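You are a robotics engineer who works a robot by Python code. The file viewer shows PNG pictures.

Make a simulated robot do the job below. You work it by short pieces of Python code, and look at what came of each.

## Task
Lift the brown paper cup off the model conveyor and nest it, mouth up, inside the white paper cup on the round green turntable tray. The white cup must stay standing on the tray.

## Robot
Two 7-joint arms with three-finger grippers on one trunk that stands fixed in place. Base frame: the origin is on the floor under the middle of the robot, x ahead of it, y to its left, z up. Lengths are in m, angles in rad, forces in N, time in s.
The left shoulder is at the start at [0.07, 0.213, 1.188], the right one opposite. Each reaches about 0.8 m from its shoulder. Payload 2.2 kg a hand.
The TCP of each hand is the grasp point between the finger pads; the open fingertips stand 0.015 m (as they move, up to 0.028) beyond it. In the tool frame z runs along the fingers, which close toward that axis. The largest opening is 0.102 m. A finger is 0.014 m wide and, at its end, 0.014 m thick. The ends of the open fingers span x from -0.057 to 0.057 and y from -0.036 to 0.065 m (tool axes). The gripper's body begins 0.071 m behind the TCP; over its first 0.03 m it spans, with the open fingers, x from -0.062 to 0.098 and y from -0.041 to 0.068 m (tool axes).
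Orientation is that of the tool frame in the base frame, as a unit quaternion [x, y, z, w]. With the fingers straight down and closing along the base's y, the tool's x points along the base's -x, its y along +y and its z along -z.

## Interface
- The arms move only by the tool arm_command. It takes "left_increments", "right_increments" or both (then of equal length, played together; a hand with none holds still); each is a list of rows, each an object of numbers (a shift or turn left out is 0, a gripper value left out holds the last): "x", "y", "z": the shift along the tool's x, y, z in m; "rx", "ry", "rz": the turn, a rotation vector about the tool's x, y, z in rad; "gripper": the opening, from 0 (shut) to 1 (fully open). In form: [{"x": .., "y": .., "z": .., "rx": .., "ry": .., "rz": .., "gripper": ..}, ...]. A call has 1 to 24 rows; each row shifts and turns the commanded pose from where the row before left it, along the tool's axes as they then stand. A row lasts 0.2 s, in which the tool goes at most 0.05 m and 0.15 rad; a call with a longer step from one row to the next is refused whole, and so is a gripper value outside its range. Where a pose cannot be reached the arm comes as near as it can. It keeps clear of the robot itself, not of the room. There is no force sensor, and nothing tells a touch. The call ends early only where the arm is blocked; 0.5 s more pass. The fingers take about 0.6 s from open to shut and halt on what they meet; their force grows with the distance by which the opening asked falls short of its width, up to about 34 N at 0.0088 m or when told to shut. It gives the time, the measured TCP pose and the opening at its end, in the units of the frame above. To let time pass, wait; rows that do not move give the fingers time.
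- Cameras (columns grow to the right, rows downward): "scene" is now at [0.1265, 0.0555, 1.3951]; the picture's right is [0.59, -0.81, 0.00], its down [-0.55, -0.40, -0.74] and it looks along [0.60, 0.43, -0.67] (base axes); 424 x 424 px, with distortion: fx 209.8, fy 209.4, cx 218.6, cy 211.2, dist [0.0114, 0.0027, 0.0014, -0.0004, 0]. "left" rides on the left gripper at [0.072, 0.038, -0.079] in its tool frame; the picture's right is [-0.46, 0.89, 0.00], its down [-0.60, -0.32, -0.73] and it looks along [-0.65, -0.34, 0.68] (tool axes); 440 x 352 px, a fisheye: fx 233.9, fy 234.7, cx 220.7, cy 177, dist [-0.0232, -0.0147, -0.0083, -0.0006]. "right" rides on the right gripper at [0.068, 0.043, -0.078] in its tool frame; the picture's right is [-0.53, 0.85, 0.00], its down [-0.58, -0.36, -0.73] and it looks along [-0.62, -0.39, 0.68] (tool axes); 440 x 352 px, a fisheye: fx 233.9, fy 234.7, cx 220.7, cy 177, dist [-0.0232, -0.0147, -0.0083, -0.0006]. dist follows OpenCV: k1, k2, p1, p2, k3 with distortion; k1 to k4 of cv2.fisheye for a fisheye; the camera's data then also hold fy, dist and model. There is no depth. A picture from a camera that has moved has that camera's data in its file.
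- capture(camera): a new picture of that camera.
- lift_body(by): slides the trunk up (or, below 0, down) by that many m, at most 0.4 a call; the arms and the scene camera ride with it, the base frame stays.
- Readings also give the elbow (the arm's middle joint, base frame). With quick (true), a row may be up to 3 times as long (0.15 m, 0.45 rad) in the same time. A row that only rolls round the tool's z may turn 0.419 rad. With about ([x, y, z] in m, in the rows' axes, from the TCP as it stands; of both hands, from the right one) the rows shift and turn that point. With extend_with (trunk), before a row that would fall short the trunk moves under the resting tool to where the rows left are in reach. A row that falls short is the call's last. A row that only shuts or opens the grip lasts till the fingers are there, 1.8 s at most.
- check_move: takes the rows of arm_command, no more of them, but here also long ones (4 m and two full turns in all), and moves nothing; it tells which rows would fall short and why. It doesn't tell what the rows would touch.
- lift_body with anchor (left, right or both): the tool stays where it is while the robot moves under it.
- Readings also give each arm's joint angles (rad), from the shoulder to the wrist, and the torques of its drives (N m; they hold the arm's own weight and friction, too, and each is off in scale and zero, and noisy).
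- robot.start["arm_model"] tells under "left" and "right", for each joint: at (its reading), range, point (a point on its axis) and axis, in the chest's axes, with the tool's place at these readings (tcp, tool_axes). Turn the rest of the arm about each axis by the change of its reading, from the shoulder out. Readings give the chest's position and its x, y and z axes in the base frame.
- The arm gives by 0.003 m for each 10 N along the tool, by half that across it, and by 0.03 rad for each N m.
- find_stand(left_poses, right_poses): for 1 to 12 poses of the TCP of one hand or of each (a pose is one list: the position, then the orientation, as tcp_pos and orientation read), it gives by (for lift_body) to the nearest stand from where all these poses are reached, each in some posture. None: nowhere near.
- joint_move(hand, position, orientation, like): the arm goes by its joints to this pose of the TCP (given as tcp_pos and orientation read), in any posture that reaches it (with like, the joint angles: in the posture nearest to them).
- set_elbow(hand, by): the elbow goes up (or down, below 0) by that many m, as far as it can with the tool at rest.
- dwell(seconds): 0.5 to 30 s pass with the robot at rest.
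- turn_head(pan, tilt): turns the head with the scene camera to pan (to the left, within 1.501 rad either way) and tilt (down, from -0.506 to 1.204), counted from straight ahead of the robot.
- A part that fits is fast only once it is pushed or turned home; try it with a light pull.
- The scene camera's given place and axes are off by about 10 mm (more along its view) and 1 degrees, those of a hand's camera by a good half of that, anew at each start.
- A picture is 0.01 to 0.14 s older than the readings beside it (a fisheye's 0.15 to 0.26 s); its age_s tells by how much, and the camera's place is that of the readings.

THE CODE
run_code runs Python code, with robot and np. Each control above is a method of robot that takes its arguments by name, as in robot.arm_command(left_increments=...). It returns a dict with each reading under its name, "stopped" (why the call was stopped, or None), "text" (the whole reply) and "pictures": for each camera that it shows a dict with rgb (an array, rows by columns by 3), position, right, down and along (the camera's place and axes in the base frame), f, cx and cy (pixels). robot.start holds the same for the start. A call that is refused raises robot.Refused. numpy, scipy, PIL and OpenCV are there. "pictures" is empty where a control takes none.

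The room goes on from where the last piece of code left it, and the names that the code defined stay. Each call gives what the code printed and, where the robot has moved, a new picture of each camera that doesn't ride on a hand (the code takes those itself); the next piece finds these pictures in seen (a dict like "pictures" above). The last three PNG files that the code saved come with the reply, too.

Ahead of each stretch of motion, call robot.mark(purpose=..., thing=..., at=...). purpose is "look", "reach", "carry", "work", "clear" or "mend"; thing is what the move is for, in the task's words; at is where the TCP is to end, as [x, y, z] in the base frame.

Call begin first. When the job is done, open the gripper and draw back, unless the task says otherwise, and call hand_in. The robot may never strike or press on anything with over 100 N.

Request:
begin()

```text
The code runs in /workdir/runs/start0.
time_s: 0.0
left_tcp_pos: [0.3224, 0.353, 1.1641]
left_orientation: [0.0, 1.0, 0.0, -0.001]
left_grip_width: 0.0998
left_joint angles: [0.089, 1.965, 0.361, 2.07, -1.0, 1.747, -2.536]
left_joint torques: [6.08, 9.52, 4.02, -3.18, 0.04, 0.03, -0.03]
left_elbow: [0.0844, 0.4887, 1.3129]
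right_tcp_pos: [0.4729, 0.0072, 1.1094]
right_orientation: [0.0, 1.0, 0.0, 0.001]
right_grip_width: 0.0994
right_joint angles: [1.682, 0.162, -1.264, 1.412, -1.51, 1.908, -1.866]
right_joint torques: [10.86, 0.6, 4.74, -1.85, 0.13, -0.01, -0.12]
right_elbow: [0.3681, -0.2332, 1.2322]
trunk travel left (down, up): [-0.725, 0.215]
chest position: [0.0, 0.0012, 1.1886]
chest axes: [[1.0, 0.0, 0.0], [0.0, 1.0, 0.0], [0.0, 0.0, 1.0]]
head pan, tilt: [0.628, 0.74]
at 0 s; pictures: scene
```

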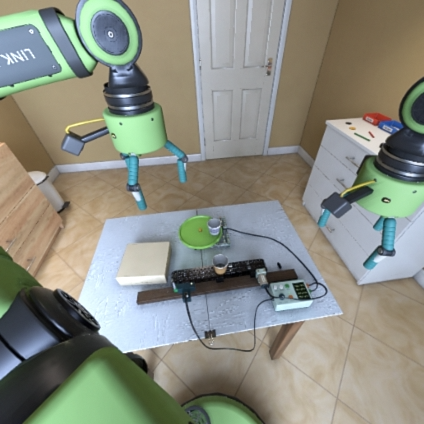

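```python
from PIL import Image
import cv2
print(robot.start.keys())
print(robot.start['text'])
print(robot.start['arm_model'])
P=robot.start['pictures']
for k,v in P.items(): print(k,{a:(b if a!='rgb' else b.shape) for a,b in v.items()})
im=P['scene']['rgb']
Image.fromarray(im[180:360,100:340]).resize((1440,1080),Image.BICUBIC).save('a.png')
for c in ['left','right']:
    r=robot.capture(camera=c)
    print(r['text'])
    p=r['pictures'][c]
    print({a:(b if a!='rgb' else b.shape) for a,b in p.items()})
    Image.fromarray(p['rgb']).resize((1100,880),Image.BICUBIC).save(c+'.png')
```

```text
dict_keys(['stopped', 'text', 'time_s', 'left_tcp_pos', 'left_orientation', 'left_grip_width', 'left_joint angles', 'left_joint torques', 'left_elbow', 'right_tcp_pos', 'right_orientation', 'right_grip_width', 'right_joint angles', 'right_joint torques', 'right_elbow', 'trunk travel left (down, up)', 'chest position', 'chest axes', 'head pan, tilt', 'pictures', 'arm_model'])
time_s: 0.0
left_tcp_pos: [0.3224, 0.353, 1.1641]
left_orientation: [0.0, 1.0, 0.0, -0.001]
left_grip_width: 0.0998
left_joint angles: [0.089, 1.965, 0.361, 2.07, -1.0, 1.747, -2.536]
left_joint torques: [6.08, 9.52, 4.02, -3.18, 0.04, 0.03, -0.03]
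left_elbow: [0.0844, 0.4887, 1.3129]
right_tcp_pos: [0.4729, 0.0072, 1.1094]
right_orientation: [0.0, 1.0, 0.0, 0.001]
right_grip_width: 0.0994
right_joint angles: [1.682, 0.162, -1.264, 1.412, -1.51, 1.908, -1.866]
right_joint torques: [10.86, 0.6, 4.74, -1.85, 0.13, -0.01, -0.12]
right_elbow: [0.3681, -0.2332, 1.2322]
trunk travel left (down, up): [-0.725, 0.215]
chest position: [0.0, 0.0012, 1.1886]
chest axes: [[1.0, 0.0, 0.0], [0.0, 1.0, 0.0], [0.0, 0.0, 1.0]]
head pan, tilt: [0.628, 0.74]
{'left': {'at': [0.08901, 1.96542, 0.36041, 2.06996, -1.00095, 1.74638, -2.53544], 'range': [[-1.15192, 2.96706], [-0.40143, 2.56563], [-2.56563, 2.56563], [0.03491, 2.51327], [-2.86234, 2.86234], [-2.00713, 2.00713], [-3.00197, 3.00197]], 'point': [[0.07, 0.1462, 0.0], [0.07, 0.2133, 0.0], [0.0669, 0.2968, 0.0346], [0.0857, 0.4878, 0.1272], [0.1693, 0.4593, 0.158], [0.3225, 0.3531, 0.191], [0.3225, 0.3531, 0.136]], 'axis': [[0.0, -1.0, 0.0], [0.996, 0.0, 0.0889], [0.0342, -0.9232, -0.3829], [0.4281, 0.3597, -0.8291], [-0.8093, 0.5609, -0.1745], [0.5697, 0.8219, -0.0001], [0.0001, 0.0, 1.0]], 'slides': [False, False, False, False, False, False, False], 'tcp': [0.3225, 0.3531, -0.0225], 'tool_axes': [[-1.0, -0.0001, 0.0001], [-0.0001, 1.0, 0.0], [-0.0001, 0.0, -1.0]]}, 'right': {'at': [1.68232, 0.16301, -1.26432, 1.41215, -1.50901, 1.9073, -1.86488], 'range': [[-1.15192, 2.96706], [-0.40143, 2.56563], [-2.56563, 2.56563], [0.03491, 2.51327], [-2.86234, 2.86234], [-2.00713, 2.00713], [-3.00197, 3.00197]], 'point': [[0.07, -0.1462, 0.0], [0.07, -0.2133, 0.0], [0.1587, -0.228, 0.0099], [0.3692, -0.2352, 0.0422], [0.4209, -0.1636, 0.0733], [0.4727, 0.0074, 0.1358], [0.4727, 0.0074, 0.0808]], 'axis': [[0.0, -1.0, 0.0], [0.1112, 0.0, -0.9938], [0.9806, -0.1624, 0.1097], [-0.1547, -0.2976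, 0.9421], [0.2737, 0.9033, 0.3303], [-0.957, 0.29, 0.0], [0.0, 0.0001, -1.0]], 'slides': [False, False, False, False, False, False, False], 'tcp': [0.4727, 0.0074, -0.0777], 'tool_axes': [[-1.0, 0.0, 0.0], [0.0, 1.0, 0.0001], [0.0, 0.0001, -1.0]]}}
scene {'position': array([0.1265, 0.0555, 1.3951]), 'right': array([ 0.5875, -0.8092,  0.    ]), 'down': array([-0.5458, -0.3963, -0.7383]), 'along': array([ 0.5974,  0.4337, -0.6745]), 'f': 209.8, 'cx': 218.6, 'cy': 211.2, 'fy': 209.4, 'dist': array([ 0.0114,  0.0027,  0.0014, -0.0004,  0.    ]), 'model': 'radial', 'age_s': 0.036, 'rgb': (424, 424, 3)}
right {'position': array([0.4033, 0.0496, 1.189 ]), 'right': array([5.343e-01, 8.453e-01, 2.000e-04]), 'down': array([ 0.577 , -0.3649,  0.7307]), 'along': array([ 0.6177, -0.3904, -0.6828]), 'f': 233.9, 'cx': 220.7, 'cy': 177.0, 'fy': 234.7, 'dist': array([-0.0232, -0.0147, -0.0083, -0.0006]), 'model': 'fisheye', 'age_s': 0.216, 'rgb': (352, 440, 3)}
left {'position': array([0.2518, 0.3896, 1.2442]), 'right': array([ 4.645e-01,  8.856e-01, -3.000e-04]), 'down': array([ 0.6048, -0.3169,  0.7306]), 'along': array([ 0.647 , -0.3395, -0.6828]), 'f': 233.9, 'cx': 220.7, 'cy': 177.0, 'fy': 234.7, 'dist': array([-0.0232, -0.0147, -0.0083, -0.0006]), 'model': 'fisheye', 'age_s': 0.191, 'rgb': (352, 440, 3)}
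taken
{'position': array([0.2518, 0.3896, 1.2442]), 'right': array([ 4.645e-01,  8.856e-01, -3.000e-04]), 'down': array([ 0.6048, -0.3169,  0.7306]), 'along': array([ 0.647 , -0.3395, -0.6828]), 'f': 233.9, 'cx': 220.7, 'cy': 177.0, 'fy': 234.7, 'dist': array([-0.0232, -0.0147, -0.0083, -0.0006]), 'model': 'fisheye', 'age_s': 0.191, 'rgb': (352, 440, 3)}
taken
{'position': array([0.4033, 0.0496, 1.189 ]), 'right': array([5.343e-01, 8.453e-01, 2.000e-04]), 'down': array([ 0.577 , -0.3649,  0.7307]), 'along': array([ 0.6177, -0.3904, -0.6828]), 'f': 233.9, 'cx': 220.7, 'cy': 177.0, 'fy': 234.7, 'dist': array([-0.0232, -0.0147, -0.0083, -0.0006]), 'model': 'fisheye', 'age_s': 0.216, 'rgb': (352, 440, 3)}
at 0 s; pictures: a.png, left.png, right.png
```

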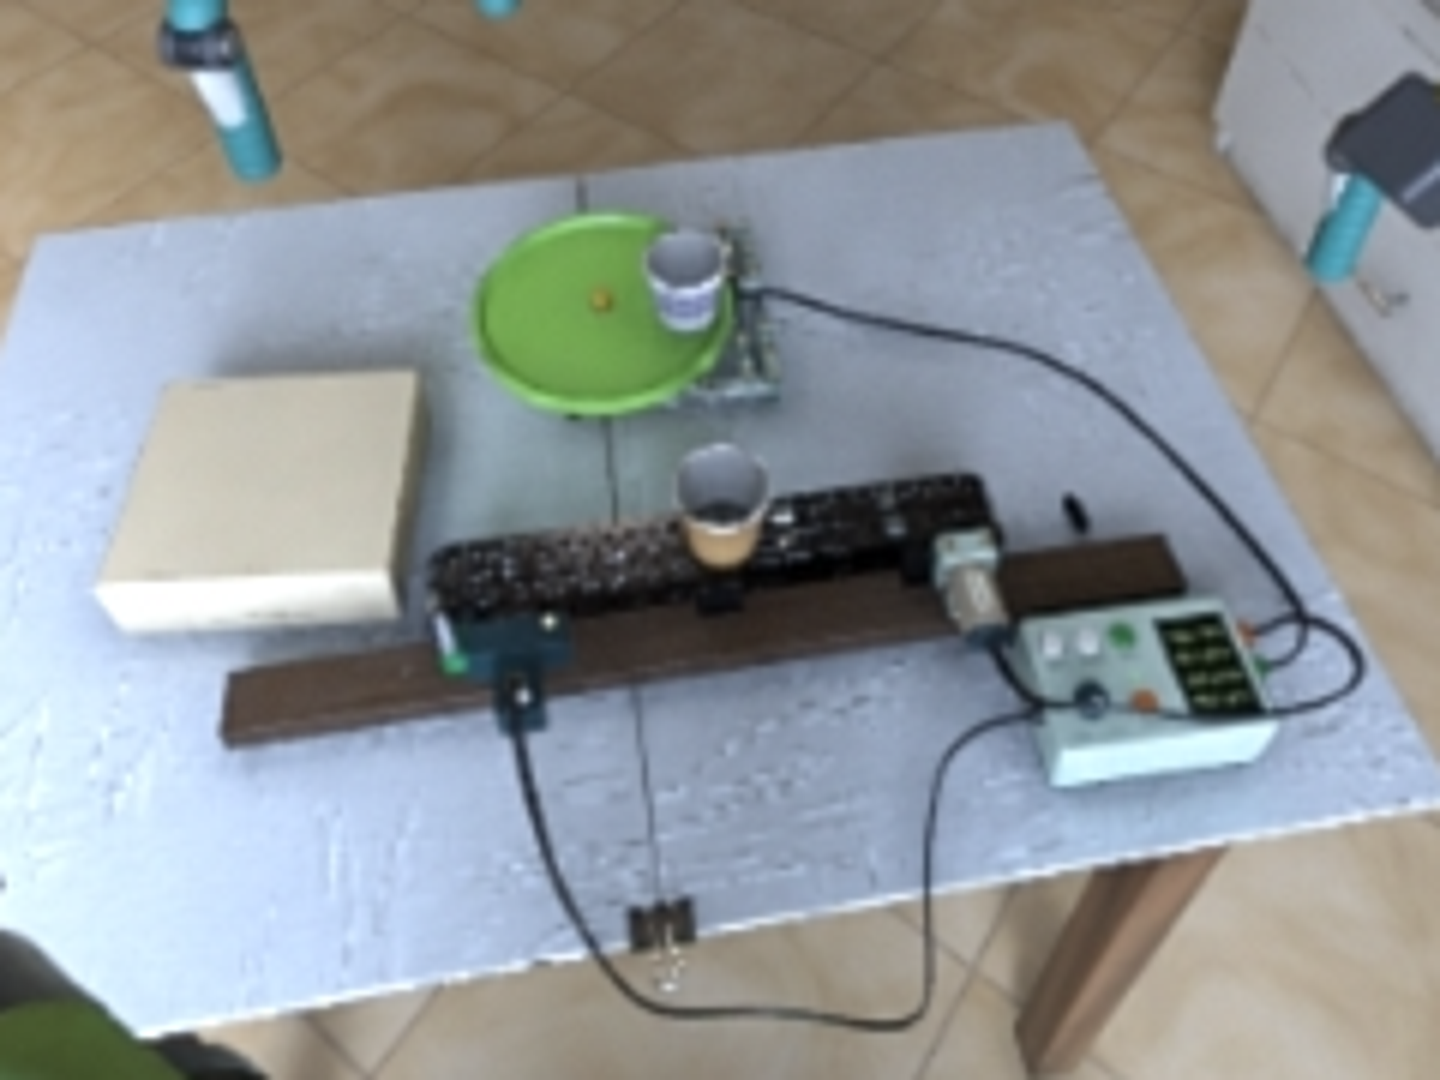

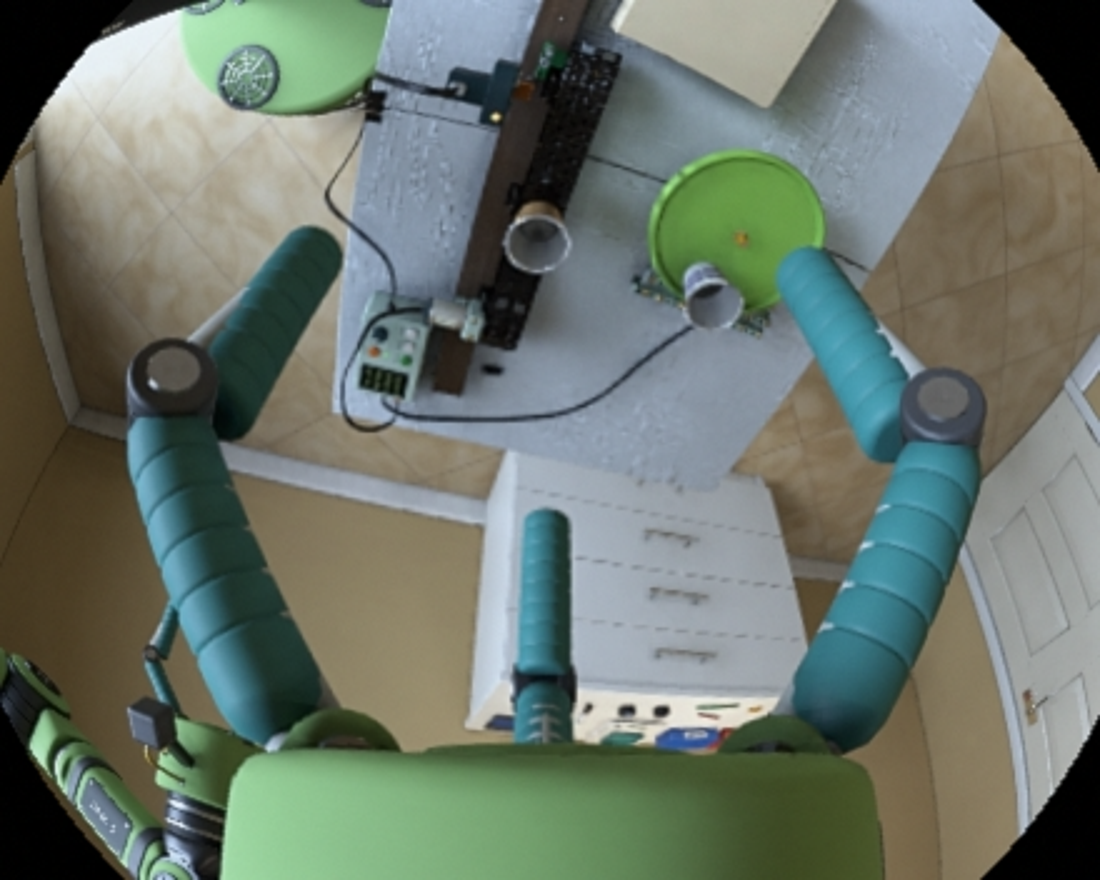

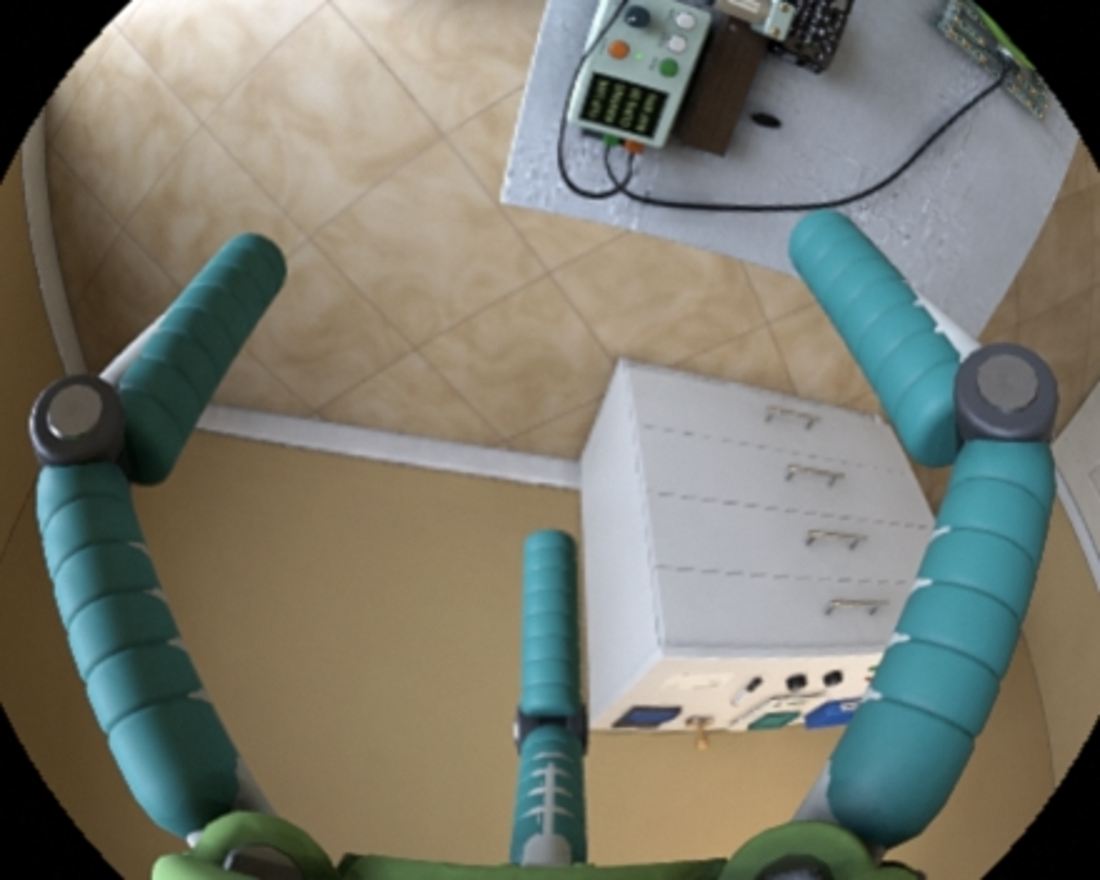

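```python
S0=robot.start['pictures']['scene']; L0=robot.capture(camera='left')['pictures']['left']
r=robot.dwell(seconds=1.0); print(r['time_s'])
S1=robot.capture(camera='scene')['pictures']['scene']; L1=robot.capture(camera='left')['pictures']['left']
def crop(p,x0,y0,x1,y1,s):
    im=Image.fromarray(p['rgb'][y0:y1,x0:x1]).resize(((x1-x0)*s,(y1-y0)*s),Image.BICUBIC)
    return im
def side(ims,fn):
    W=sum(i.width for i in ims);H=max(i.height for i in ims)
    o=Image.new('RGB',(W,H));x=0
    for i in ims:o.paste(i,(x,0));x+=i.width
    o.save(fn)
side([crop(S0,170,205,240,290,10),crop(S1,170,205,240,290,10)],'a.png')
side([crop(L0,190,50,340,145,6),],'b.png')
side([crop(L1,190,50,340,145,10),],'c.png')
```

```text
1.0
at 1 s; pictures: scene, a.png, b.png, c.png
```

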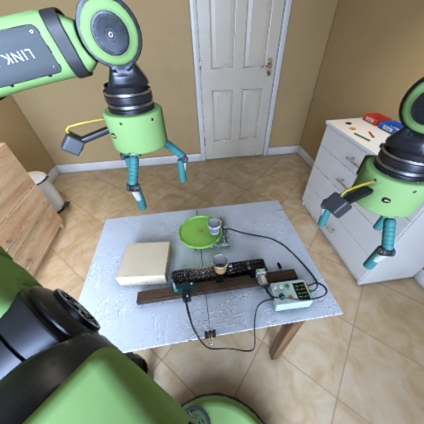

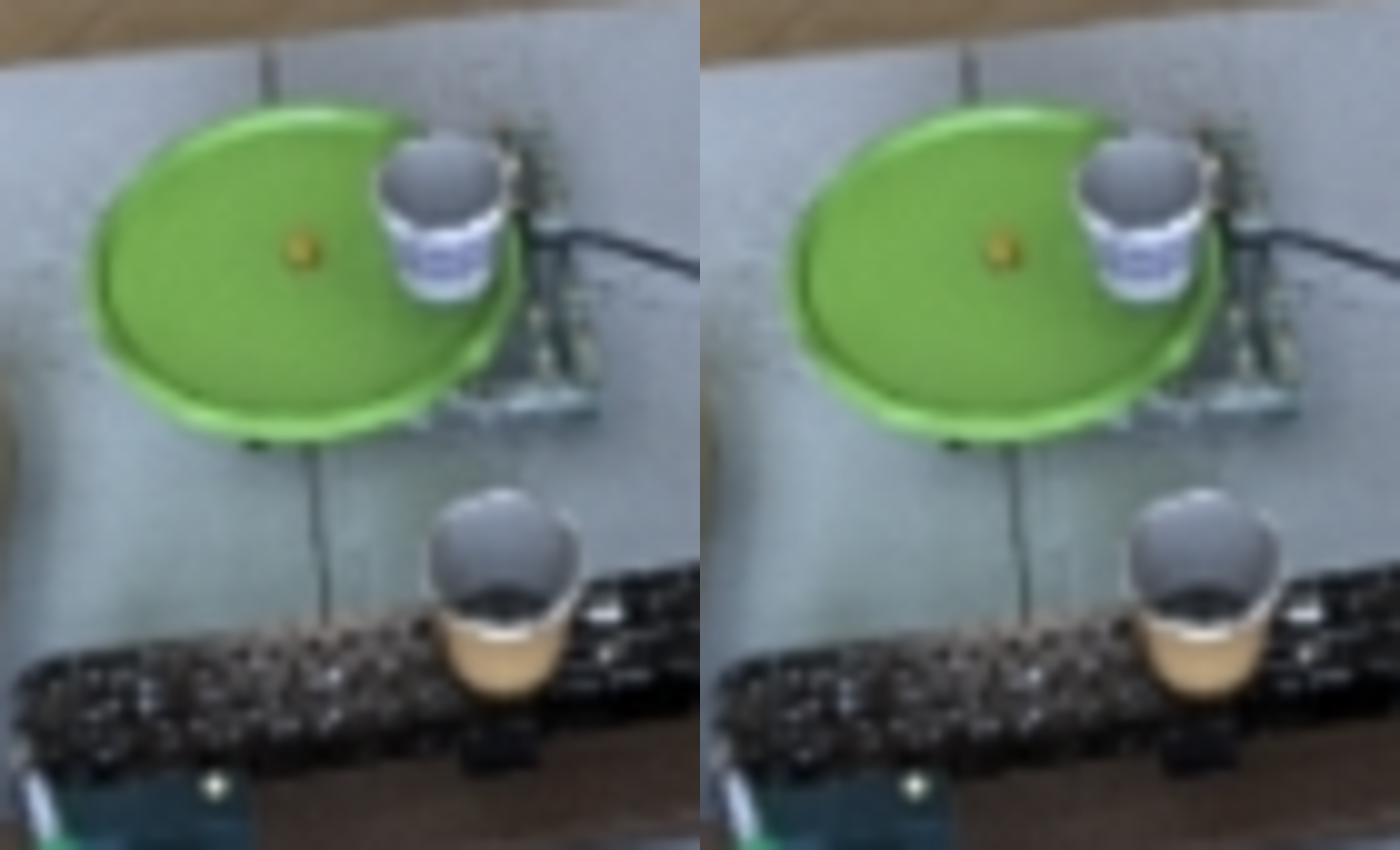

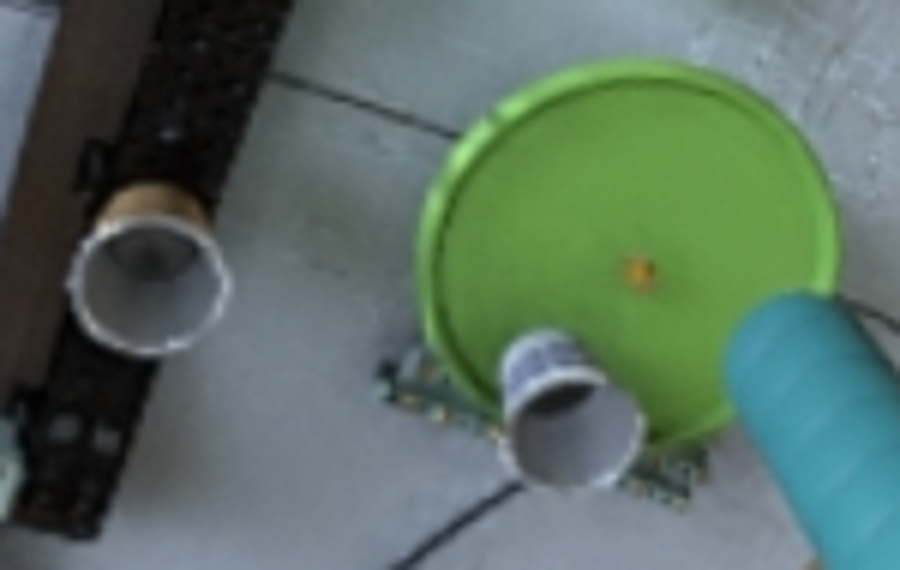

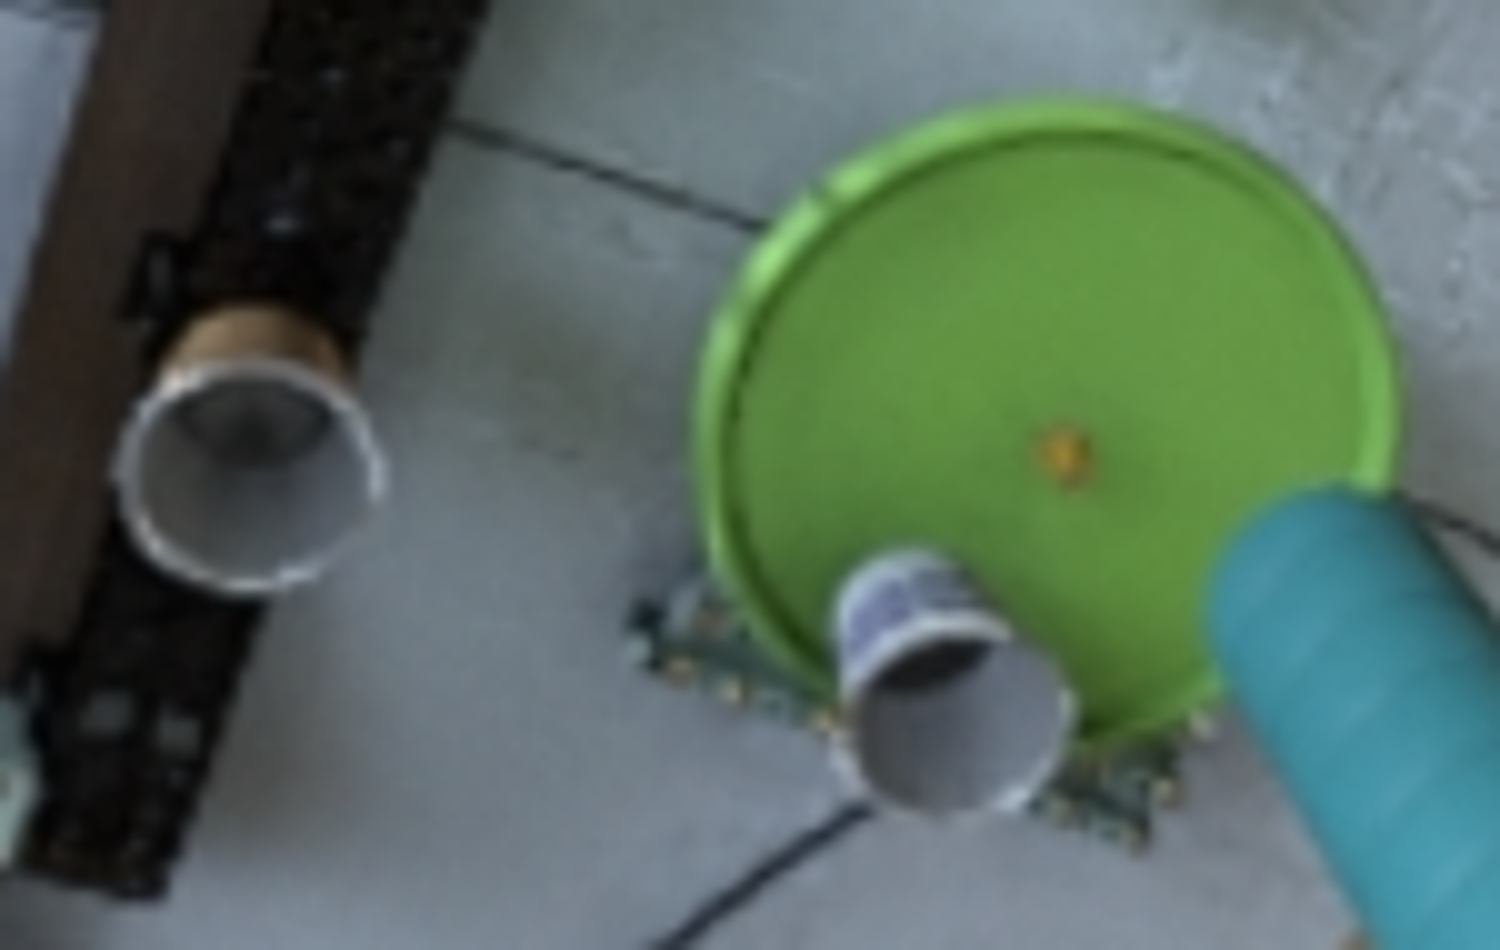

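```python
from scipy.spatial.transform import Rotation as Rot
from scipy.optimize import least_squares
def K(p): return np.array([[p['f'],0,p['cx']],[0,p['fy'],p['cy']],[0,0,1.]])
def RC(p):
    M=np.array([p['right'],p['down'],p['along']]).T
    U,_,V=np.linalg.svd(M); return U@V
def ray(p,u,v):
    a=np.array([[[u,v]]],float)
    if p['model']=='fisheye': n=cv2.fisheye.undistortPoints(a,K(p),np.array(p['dist'],float))
    else: n=cv2.undistortPoints(a,K(p),np.array(p['dist'],float))
    d=RC(p)@np.array([n[0,0,0],n[0,0,1],1.]); return d/np.linalg.norm(d)
def proj(p,X):
    X=np.atleast_2d(X); c=(X-p['position'])@RC(p)
    if p['model']=='fisheye':
        r=np.hypot(c[:,0],c[:,1]); th=np.arctan2(r,c[:,2]); k=p['dist']
        td=th*(1+k[0]*th**2+k[1]*th**4+k[2]*th**6+k[3]*th**8)
        return np.c_[p['cx']+p['f']*td*c[:,0]/r,p['cy']+p['fy']*td*c[:,1]/r]
    return cv2.projectPoints(c,np.zeros(3),np.zeros(3),K(p),np.array(p['dist'],float))[0][:,0]
def tri(obs):
    A=np.zeros((3,3));b=np.zeros(3);L=[]
    for p,u,v in obs:
        d=ray(p,u,v);M=np.eye(3)-np.outer(d,d);A+=M;b+=M@p['position'];L.append((M,p['position']))
    X=np.linalg.solve(A,b); return X,[np.linalg.norm(M@(X-o)) for M,o in L]
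def onz(p,u,v,z):
    d=ray(p,u,v); return p['position']+d*(z-p['position'][2])/d[2]
def c2p(x0,y0,s,X,Y): return x0+(X+.5)/s-.5,y0+(Y+.5)/s-.5
sc=lambda X,Y:c2p(170,205,10,X,Y); lc=lambda X,Y:c2p(190,50,10,X,Y)
for n,a,b in [('brown rim',(504,560),(252,476)),('white rim',(442,181),(955,720)),('knob',(302,250),(1065,455))]:
    print(n,tri([(S0,*sc(*a)),(L1,*lc(*b))]))
sa=lambda X,Y:c2p(100,180,6,X,Y); la=lambda X,Y:c2p(0,0,2.5,X,Y)
R0=robot.capture(camera='right')['pictures']['right']
for n,a,b,c in [('table far right',(1067,122),(718,488),None),('orange',(1143,700),(374,351),(619,49)),('green',(1123,636),(406,359),(668,67)),('led',(549,622),(497,117),None),('blackspot',(1075,513),(492,369),(766,120)),('boxcorner',(418,371),(768,106),None),('plank',(1168,537),(463,392),(725,152))]:
    o=[(S0,*sa(*a)),(L0,*la(*b))]
    print(n,tri(o))
    if c: print('   ',tri(o+[(R0,*la(*c))]),tri([o[1],(R0,*la(*c))]))
```

```text
brown rim (array([0.43888235, 0.27884401, 0.82992483]), [np.float64(0.0023386981698181866), np.float64(0.002338698169818048)])
white rim (array([0.54946381, 0.38700751, 0.8430838 ]), [np.float64(0.0038372660153112442), np.float64(0.00383726601531118)])
knob (array([0.52003604, 0.43161277, 0.80480981]), [np.float64(0.0027344342990718406), np.float64(0.002734434299071859)])
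table far right (array([0.96940747, 0.29920192, 0.71134731]), [np.float64(0.006180585280666217), np.float64(0.006180585280666202)])
orange (array([0.48908222, 0.0552708 , 0.77576602]), [np.float64(0.0037322080404279686), np.float64(0.0037322080404277817)])
    (array([0.48006725, 0.05817573, 0.7851597 ]), [np.float64(0.007455884548310335), np.float64(0.00472238114600625), np.float64(0.007173777446992783)]) (array([0.47781473, 0.05943955, 0.78101057]), [np.float64(0.004610028047398567), np.float64(0.004610028047398676)])
green (array([0.51733495, 0.07683748, 0.77254755]), [np.float64(0.004098760252729262), np.float64(0.004098760252729491)])
    (array([0.50761092, 0.08007794, 0.782437  ]), [np.float64(0.008062886180580705), np.float64(0.004356445724630468), np.float64(0.006886896672828134)]) (array([0.50508821, 0.08206059, 0.77899419]), [np.float64(0.003926590807638585), np.float64(0.003926590807638775)])
led (array([0.3309663 , 0.30346226, 0.82527126]), [np.float64(0.000310668170067052), np.float64(0.0003106681700670365)])
blackspot (array([0.59769244, 0.13210059, 0.73690282]), [np.float64(0.004362234004352566), np.float64(0.004362234004352679)])
    (array([0.58881996, 0.13394081, 0.74477222]), [np.float64(0.007635249364032693), np.float64(0.0033551221215399325), np.float64(0.005707747362851623)]) (array([0.58662818, 0.13560477, 0.74134549]), [np.float64(0.002524653752928678), np.float64(0.0025246537529285988)])
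boxcorner (array([0.41946755, 0.49582864, 0.78855484]), [np.float64(0.0027122003974526998), np.float64(0.0027122003974528845)])
plank (array([0.61482491, 0.08105706, 0.73435585]), [np.float64(0.005857640139155125), np.float64(0.005857640139155328)])
    (array([0.59980073, 0.08716631, 0.74921058]), [np.float64(0.011441990430433053), np.float64(0.00459229567317165), np.float64(0.007920349789756616)]) (array([0.59526831, 0.0914407 , 0.74792588]), [np.float64(0.0026120805789340445), np.float64(0.002612080578933917)])
at 1 s; pictures: none, as the robot has not moved
```

```python
def circ(c,r,n=72):
    a=np.linspace(0,2*np.pi,n,endpoint=False); return np.c_[c[0]+r*np.cos(a),c[1]+r*np.sin(a),np.full(n,c[2])]
def overlay(p,box,s,curves,pts=[]):
    x0,y0,x1,y1=box; im=np.array(crop(p,x0,y0,x1,y1,s))
    for C,col in curves:
        q=(proj(p,C)-[x0,y0]+.5)*s-.5
        for a in q: cv2.circle(im,(int(round(a[0])),int(round(a[1]))),1,col,-1)
    return Image.fromarray(im)
def rimfit_z(p,pts,z):
    X=np.array([onz(p,u,v,z) for u,v in pts])
    f=least_squares(lambda a:np.hypot(X[:,0]-a[0],X[:,1]-a[1])-a[2],[X[:,0].mean(),X[:,1].mean(),.025]); return f.x,np.std(f.fun)
bl=[lc(*a) for a in [(124,470),(170,385),(250,366),(330,392),(378,470),(345,548),(260,587),(160,552)]]
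wl=[lc(*a) for a in [(845,720),(880,655),(950,627),(1010,640),(1068,710),(1020,795),(940,815),(865,785)]]
print(rimfit_z(L1,bl,.83),rimfit_z(L1,wl,.843))
bs=[sc(*a) for a in [(430,560),(450,512),(500,492),(560,510),(580,555),(555,610),(505,630),(450,612)]]
ws=[sc(*a) for a in [(380,180),(400,145),(440,132),(490,145),(505,180),(485,215),(440,230),(395,215)]]
print(rimfit_z(S0,bs,.83),rimfit_z(S0,ws,.843))
crop(S0,50,80,210,220,8).save('a.png')
crop(S0,310,140,424,280,8).save('b.png')
```

```text
(array([0.43647893, 0.278847  , 0.02500317]), np.float64(0.00033843569687782047)) (array([0.54591854, 0.38708089, 0.02414849]), np.float64(0.0006043225659928304))
(array([0.44203205, 0.2790424 , 0.02506317]), np.float64(0.0008654908963727482)) (array([0.55518798, 0.38856875, 0.02434219]), np.float64(0.0008945569653401462))
at 1 s; pictures: a.png, b.png
```

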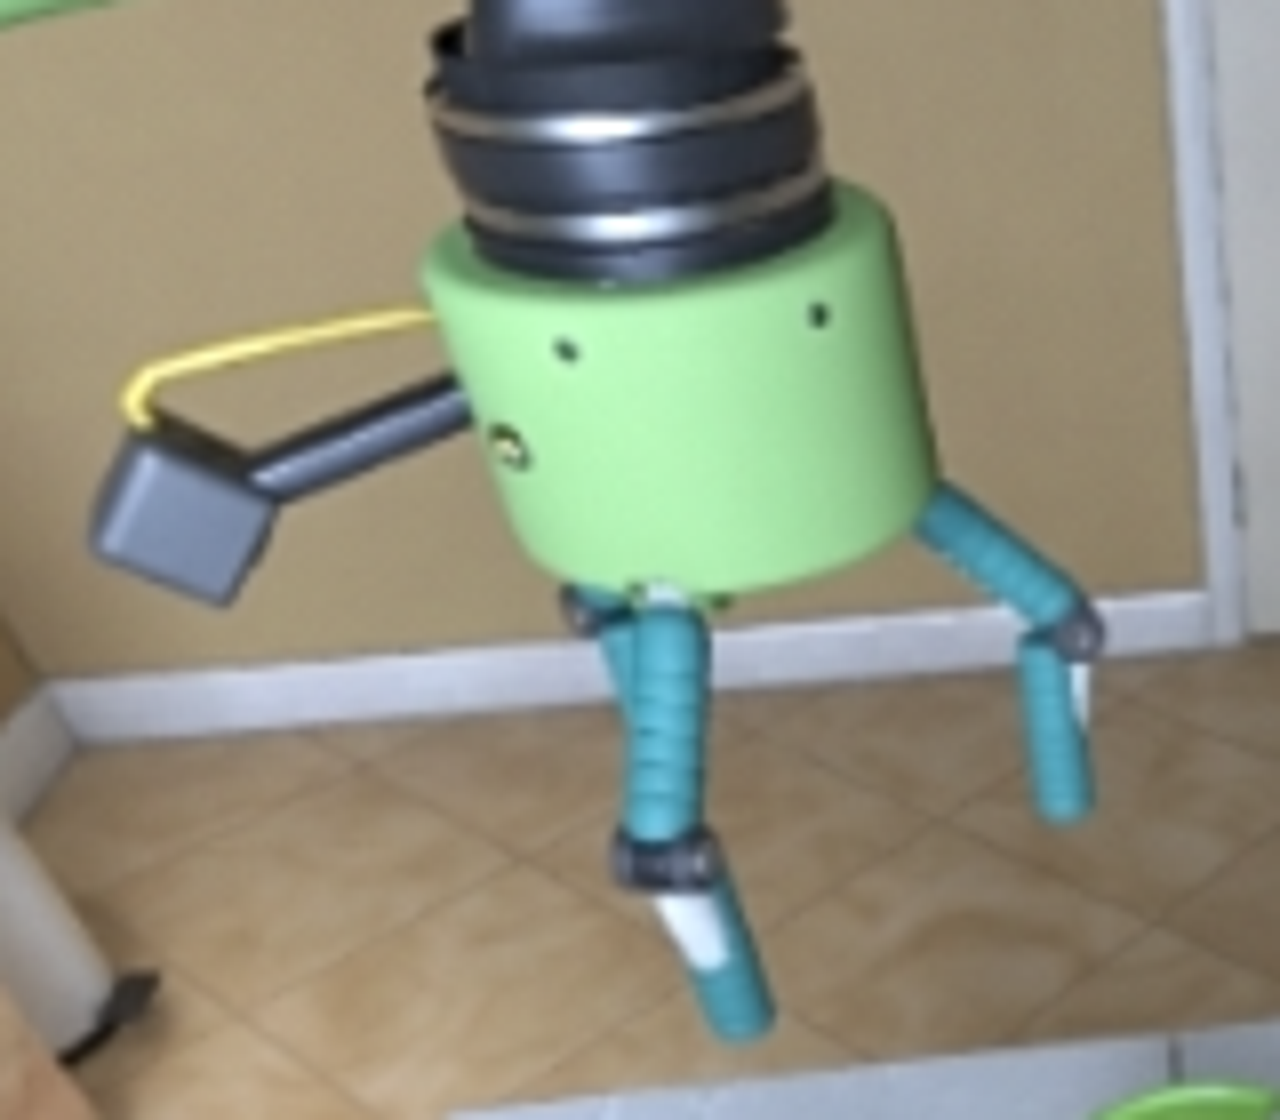

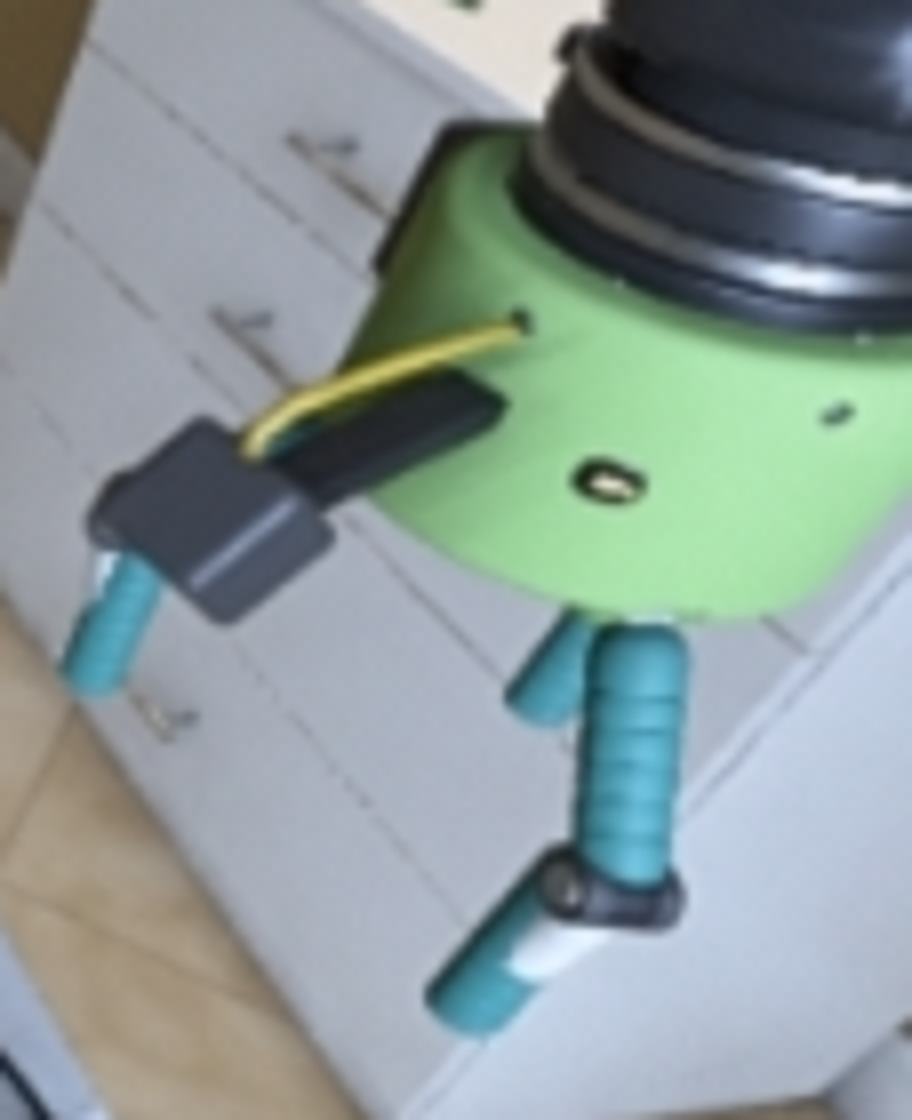

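```python
state=dict(robot.start)
Rd=Rot.from_quat([0,1,0,0]).as_matrix()
def pose(r): return np.array(r['left_tcp_pos']),Rot.from_quat(r['left_orientation']).as_matrix()
def rows_from(path,grips=None,p0=None):
    prev=np.array(state['left_tcp_pos']) if p0 is None else p0; out=[]
    for i,q in enumerate(path):
        d=Rd.T@(q-prev); prev=q
        row=dict(x=float(d[0]),y=float(d[1]),z=float(d[2]))
        if grips is not None and grips[i] is not None: row['gripper']=float(grips[i])
        out.append(row)
    return out
def ease(n):
    t=np.arange(1,n+1)/n; return .5-.5*np.cos(np.pi*t)
def bez(P,n):
    P=[np.array(p,float) for p in P]
    def ev(t):
        Q=P
        while len(Q)>1: Q=[a*(1-t)+b*t for a,b in zip(Q,Q[1:])]
        return Q[0]
    D=np.array([ev(t) for t in np.linspace(0,1,400)]); s=np.r_[0,np.cumsum(np.linalg.norm(np.diff(D,axis=0),axis=1))]
    return [np.array([np.interp(e*s[-1],s,D[:,k]) for k in range(3)]) for e in ease(n)]
def go(rows):
    global state
    r=robot.arm_command(left_increments=rows); state=r
    print({k:r[k] for k in ['stopped','time_s','left_tcp_pos','left_orientation','left_grip_width','left_joint angles','left_joint torques','left_elbow','chest position']})
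    return r
def shot(cam='left'):
    p=robot.capture(camera=cam)['pictures'][cam]; return p
route=[np.array(a) for a in [(.437,.279,.925),(.437,.279,.84),(.437,.279,.93),(.547,.387,.93),(.547,.387,.865),(.547,.387,.96)]]
print(robot.check_move(left_increments=rows_from(route))['text'])
```

```text
left hand would fall short: row 5 (row 5: joint 1, 7 at its end (1 is at the shoulder); short by 0.044 m and 0.0 rad; another posture of the arm reaches the last pose; with extend_with the robot looks for a place from which the rows are in reach)
at 1 s; pictures: scene
```

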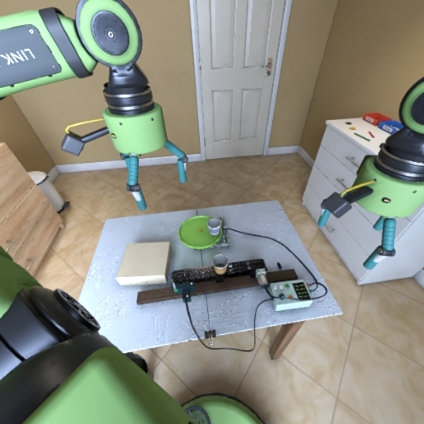

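```python
def rows_pose(path,yaws,grips=None):
    # yaw: about base z, relative to the start orientation
    prev,Rp=pose(state); 
    y0=cur_yaw[0]; out=[]
    for i,(q,yw) in enumerate(zip(path,yaws)):
        Rp=Rot.from_euler('z',y0).as_matrix()@Rd
        d=Rp.T@(q-prev); prev=q
        row=dict(x=float(d[0]),y=float(d[1]),z=float(d[2]),rz=float(-(yw-y0))); y0=yw
        if grips is not None and grips[i] is not None: row['gripper']=float(grips[i])
        out.append(row)
    return out
cur_yaw=[0.]
for yw in [-1.2,-.8,-.5,.3,.5,.8,1.2]:
    print(yw,robot.check_move(left_increments=rows_pose(route,[yw]*6))['text'])
am=robot.start['arm_model']['left']
def fk(q):
    T=np.eye(4); pts=[]
    for i in range(7):
        a=np.array(am['axis'][i]);a/=np.linalg.norm(a);p=np.array(am['point'][i])
        pts.append(T[:3,:3]@p+T[:3,3])
        R=Rot.from_rotvec(a*(q[i]-am['at'][i])).as_matrix(); A=np.eye(4);A[:3,:3]=R;A[:3,3]=p-R@p; T=T@A
    return T[:3,:3]@np.array(am['tcp'])+T[:3,3],T[:3,:3]@np.array(am['tool_axes']).T,pts
def track(path,yaw,q0,chest=np.array([0,.0012,1.1886])):
    q=np.array(q0,float);p0=fk(q)[0]+chest; first=True
    for tgt in path:
        for t in np.linspace(0,1,20)[1:]:
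            P=p0+(tgt-p0)*t; Rt=Rot.from_euler('z',yaw*(t if first else 1)).as_matrix()@Rd
            def e(q):
                a,R,_=fk(q); return np.r_[a+chest-P,Rot.from_matrix(R@Rt.T).as_rotvec()*.3]
            for _ in range(3):
                e0=e(q);J=np.array([(e(q+1e-5*np.eye(7)[i])-e0)/1e-5 for i in range(7)]).T; q=q-np.linalg.pinv(J)@e0
        p0=tgt;first=False; print(tgt,q.round(2),(fk(q)[2][3]+chest).round(2))
for yw in [0,-.6,.6]: print(yw);track(route,yw,am['at'])
```

```text
-1.2 left hand would fall short: row 1, 2, 3, 4, 5, 6 (row 1: joint 1, 7 at its end (1 is at the shoulder); short by 0.115 m and 0.506 rad; another posture of the arm reaches the last pose; with extend_with the robot looks for a place from which the rows are in reach)
-0.8 left hand would fall short: row 1, 2, 3, 4, 5, 6 (row 1: joint 1, 7 at its end (1 is at the shoulder); short by 0.023 m and 0.07 rad; another posture of the arm reaches the last pose; with extend_with the robot looks for a place from which the rows are in reach)
-0.5 left hand would fall short: row 4, 5, 6 (row 4: joint 1, 7 at its end (1 is at the shoulder); short by 0.095 m and 0.0 rad; another posture of the arm reaches the last pose; with extend_with the robot looks for a place from which the rows are in reach)
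0.3 left hand would fall short: row 5 (row 5: joint 1, 2 at its end (1 is at the shoulder); short by 0.022 m and 0.0 rad; another posture of the arm reaches the last pose; with extend_with the robot looks for a place from which the rows are in reach)
0.5 left hand would fall short: row 5 (row 5: joint 1, 2 at its end (1 is at the shoulder); short by 0.022 m and 0.0 rad; another posture of the arm reaches the last pose; with extend_with the robot looks for a place from which the rows are in reach)
0.8 left hand would fall short: row 5 (row 5: joint 1, 2 at its end (1 is at the shoulder); short by 0.022 m and 0.0 rad; another posture of the arm reaches the last pose; with extend_with the robot looks for a place from which the rows are in reach)
1.2 left hand would fall short: row 5 (row 5: joint 1, 2 at its end (1 is at the shoulder); short by 0.021 m and 0.0 rad; another posture of the arm reaches the last pose; with extend_with the robot looks for a place from which the rows are in reach)
0
[0.437 0.279 0.925] [-0.91  2.35  0.48  1.94 -1.28  0.9  -2.35] [0.26 0.42 1.3 ]
[0.437 0.279 0.84 ] [-1.15  2.43  0.46  1.85 -1.41  0.71 -2.27] [0.3  0.4  1.26]
[0.437 0.279 0.93 ] [-0.9   2.35  0.48  1.94 -1.27  0.91 -2.35] [0.26 0.42 1.31]
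[0.547 0.387 0.93 ] [-1.18  2.38  0.64  1.21 -1.02  1.1  -2.96] [0.29 0.41 1.26]
[0.547 0.387 0.865] [-1.34  2.41  0.65  1.14 -1.02  0.99 -2.98] [0.31 0.4  1.22]
[0.547 0.387 0.96 ] [-1.11  2.37  0.64  1.23 -1.02  1.16 -2.96] [0.29 0.41 1.27]
-0.6
[0.437 0.279 0.925] [-0.94  2.32  0.53  1.94 -1.31  0.94 -2.93] [0.26 0.43 1.3 ]
[0.437 0.279 0.84 ] [-1.17  2.39  0.51  1.85 -1.44  0.75 -2.86] [0.29 0.41 1.25]
[0.437 0.279 0.93 ] [-0.92  2.32  0.53  1.94 -1.31  0.95 -2.94] [0.26 0.43 1.3 ]
[0.547 0.387 0.93 ] [-1.19  2.37  0.67  1.21 -1.05  1.12 -3.55] [0.29 0.41 1.25]
[0.547 0.387 0.865] [-1.36  2.4   0.68  1.14 -1.05  1.   -3.57] [0.3  0.4  1.22]
[0.547 0.387 0.96 ] [-1.13  2.36  0.68  1.23 -1.05  1.18 -3.54] [0.28 0.41 1.27]
0.6
[0.437 0.279 0.925] [-0.88  2.39  0.43  1.94 -1.24  0.86 -1.77] [0.26 0.41 1.31]
[0.437 0.279 0.84 ] [-1.13  2.47  0.41  1.85 -1.37  0.67 -1.68] [0.3  0.39 1.27]
[0.437 0.279 0.93 ] [-0.87  2.39  0.43  1.94 -1.23  0.87 -1.77] [0.26 0.41 1.32]
[0.547 0.387 0.93 ] [-1.16  2.4   0.6   1.21 -0.99  1.08 -2.37] [0.29 0.41 1.26]
[0.547 0.387 0.865] [-1.33  2.43  0.61  1.14 -0.98  0.97 -2.39] [0.31 0.4  1.22]
[0.547 0.387 0.96 ] [-1.09  2.39  0.6   1.23 -0.98  1.14 -2.37] [0.29 0.41 1.27]
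at 1 s; pictures: scene
```

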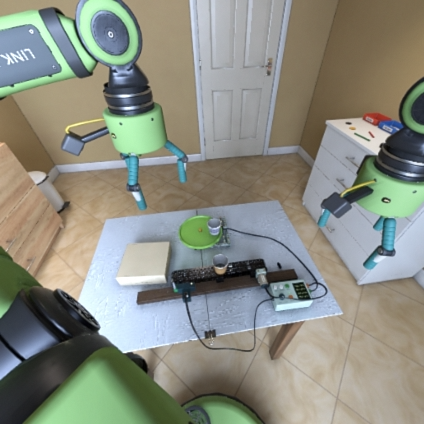

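```python
for uv in [(125,352),(200,337),(342,313),(106,219),(278,200)]: print(uv,onz(S0,*uv,.74).round(3))
for dz in [-.12,-.16]:
  for yw in [.3,.5]: print(dz,yw);track(route,yw,am['at'],np.array([0,.0012,1.1886+dz]))
for dz in [-.12,-.16]:
  print(robot.check_move(left_increments=rows_pose([q-[0,0,dz] for q in route],[.4]*6))['text'])
```

```text
(125, 352) [0.113 0.352 0.74 ]
(200, 337) [0.256 0.213 0.74 ]
(342, 313) [ 0.557 -0.09   0.74 ]
(106, 219) [0.372 0.851 0.74 ]
(278, 200) [0.945 0.289 0.74 ]
-0.12 0.3
[0.437 0.279 0.925] [-0.59  2.36  0.49  1.92 -1.03  1.15 -2.19] [0.22 0.42 1.24]
[0.437 0.279 0.84 ] [-0.78  2.38  0.43  1.95 -1.17  0.93 -2.11] [0.25 0.41 1.21]
[0.437 0.279 0.93 ] [-0.59  2.36  0.49  1.92 -1.02  1.16 -2.19] [0.21 0.42 1.24]
[0.547 0.387 0.93 ] [-0.91  2.42  0.57  1.19 -0.91  1.33 -2.7 ] [0.27 0.4  1.19]
[0.547 0.387 0.865] [-1.03  2.41  0.56  1.23 -0.94  1.18 -2.68] [0.28 0.41 1.17]
[0.547 0.387 0.96 ] [-0.87  2.44  0.58  1.15 -0.9   1.4  -2.72] [0.27 0.4  1.2 ]
-0.12 0.5
[0.437 0.279 0.925] [-0.58  2.38  0.46  1.92 -1.01  1.13 -2.  ] [0.22 0.41 1.24]
[0.437 0.279 0.84 ] [-0.77  2.4   0.41  1.95 -1.15  0.91 -1.92] [0.25 0.41 1.22]
[0.437 0.279 0.93 ] [-0.57  2.38  0.47  1.92 -1.    1.14 -2.  ] [0.21 0.41 1.24]
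[0.547 0.387 0.93 ] [-0.91  2.43  0.55  1.19 -0.9   1.32 -2.51] [0.27 0.4  1.2 ]
[0.547 0.387 0.865] [-1.02  2.42  0.54  1.23 -0.92  1.17 -2.49] [0.28 0.4  1.17]
[0.547 0.387 0.96 ] [-0.87  2.44  0.56  1.15 -0.88  1.39 -2.53] [0.27 0.4  1.21]
-0.16 0.3
[0.437 0.279 0.925] [-0.52  2.37  0.51  1.88 -0.95  1.24 -2.23] [0.2  0.41 1.21]
[0.437 0.279 0.84 ] [-0.68  2.37  0.44  1.95 -1.09  1.02 -2.15] [0.23 0.41 1.19]
[0.437 0.279 0.93 ] [-0.51  2.37  0.51  1.88 -0.94  1.26 -2.23] [0.2  0.41 1.21]
[0.547 0.387 0.93 ] [-0.86  2.45  0.57  1.13 -0.88  1.41 -2.73] [0.27 0.4  1.17]
[0.547 0.387 0.865] [-0.95  2.42  0.55  1.21 -0.91  1.26 -2.7 ] [0.28 0.4  1.15]
[0.547 0.387 0.96 ] [-0.83  2.47  0.58  1.08 -0.86  1.49 -2.76] [0.27 0.39 1.18]
-0.16 0.5
[0.437 0.279 0.925] [-0.5   2.39  0.48  1.88 -0.93  1.22 -2.04] [0.2  0.41 1.22]
[0.437 0.279 0.84 ] [-0.67  2.39  0.42  1.95 -1.07  1.   -1.96] [0.23 0.41 1.19]
[0.437 0.279 0.93 ] [-0.5   2.39  0.48  1.88 -0.92  1.24 -2.05] [0.2  0.41 1.22]
[0.547 0.387 0.93 ] [-0.85  2.46  0.55  1.13 -0.86  1.4  -2.54] [0.27 0.39 1.17]
[0.547 0.387 0.865] [-0.94  2.43  0.53  1.21 -0.89  1.25 -2.51] [0.28 0.4  1.15]
[0.547 0.387 0.96 ] [-0.82  2.48  0.56  1.08 -0.84  1.48 -2.56] [0.27 0.39 1.18]
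every row is in reach
every row is in reach
at 1 s; pictures: scene
```

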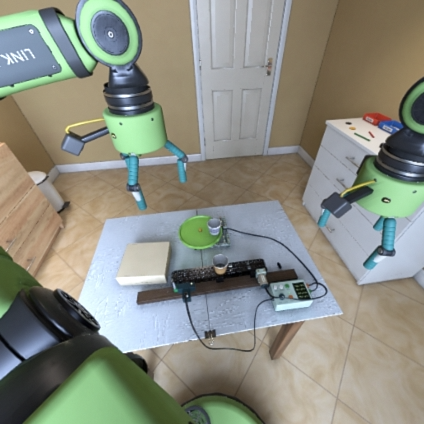

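```python
robot.mark(purpose='reach',thing='brown paper cup',at=[.437,.279,.845])
state=robot.lift_body(by=-.15); print(state['text'])
L2=shot();S2=shot('scene');R2=shot('right')
Image.fromarray(L2['rgb']).resize((1320,1056),Image.BICUBIC).save('a.png')
crop(S2,150,170,290,290,9).save('b.png')
B=np.array([.4365,.2788,.83]);W=np.array([.546,.387,.843])
overlay(L2,(170,40,380,180),7,[(circ(B,.025),(255,0,0)),(circ(W,.0242),(255,0,0))]).save('c.png')
```

```text
time_s: 3.6
left_tcp_pos: [0.3221, 0.3531, 1.0159]
left_orientation: [0.0, 1.0, 0.0, -0.001]
left_grip_width: 0.0998
left_joint angles: [0.091, 1.969, 0.361, 2.068, -0.998, 1.747, -2.536]
left_joint torques: [6.07, 9.06, 3.87, -2.82, -0.09, -0.09, 0.02]
left_elbow: [0.0861, 0.4884, 1.1656]
right_tcp_pos: [0.4713, 0.0072, 0.9613]
right_orientation: [0.0, 1.0, 0.0, 0.001]
right_grip_width: 0.0994
right_joint angles: [1.688, 0.164, -1.267, 1.41, -1.503, 1.906, -1.866]
right_joint torques: [10.4, 0.18, 4.51, -1.99, 0.06, -0.09, -0.14]
right_elbow: [0.3686, -0.2374, 1.0778]
trunk travel left (down, up): [-0.575, 0.365]
chest position: [-0.0, -0.0012, 1.0367]
chest axes: [[1.0, 0.0, 0.0003], [0.0, 1.0, 0.0001], [-0.0003, -0.0001, 1.0]]
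head pan, tilt: [0.628, 0.74]
at 4 s; pictures: scene, a.png, b.png, c.png
```

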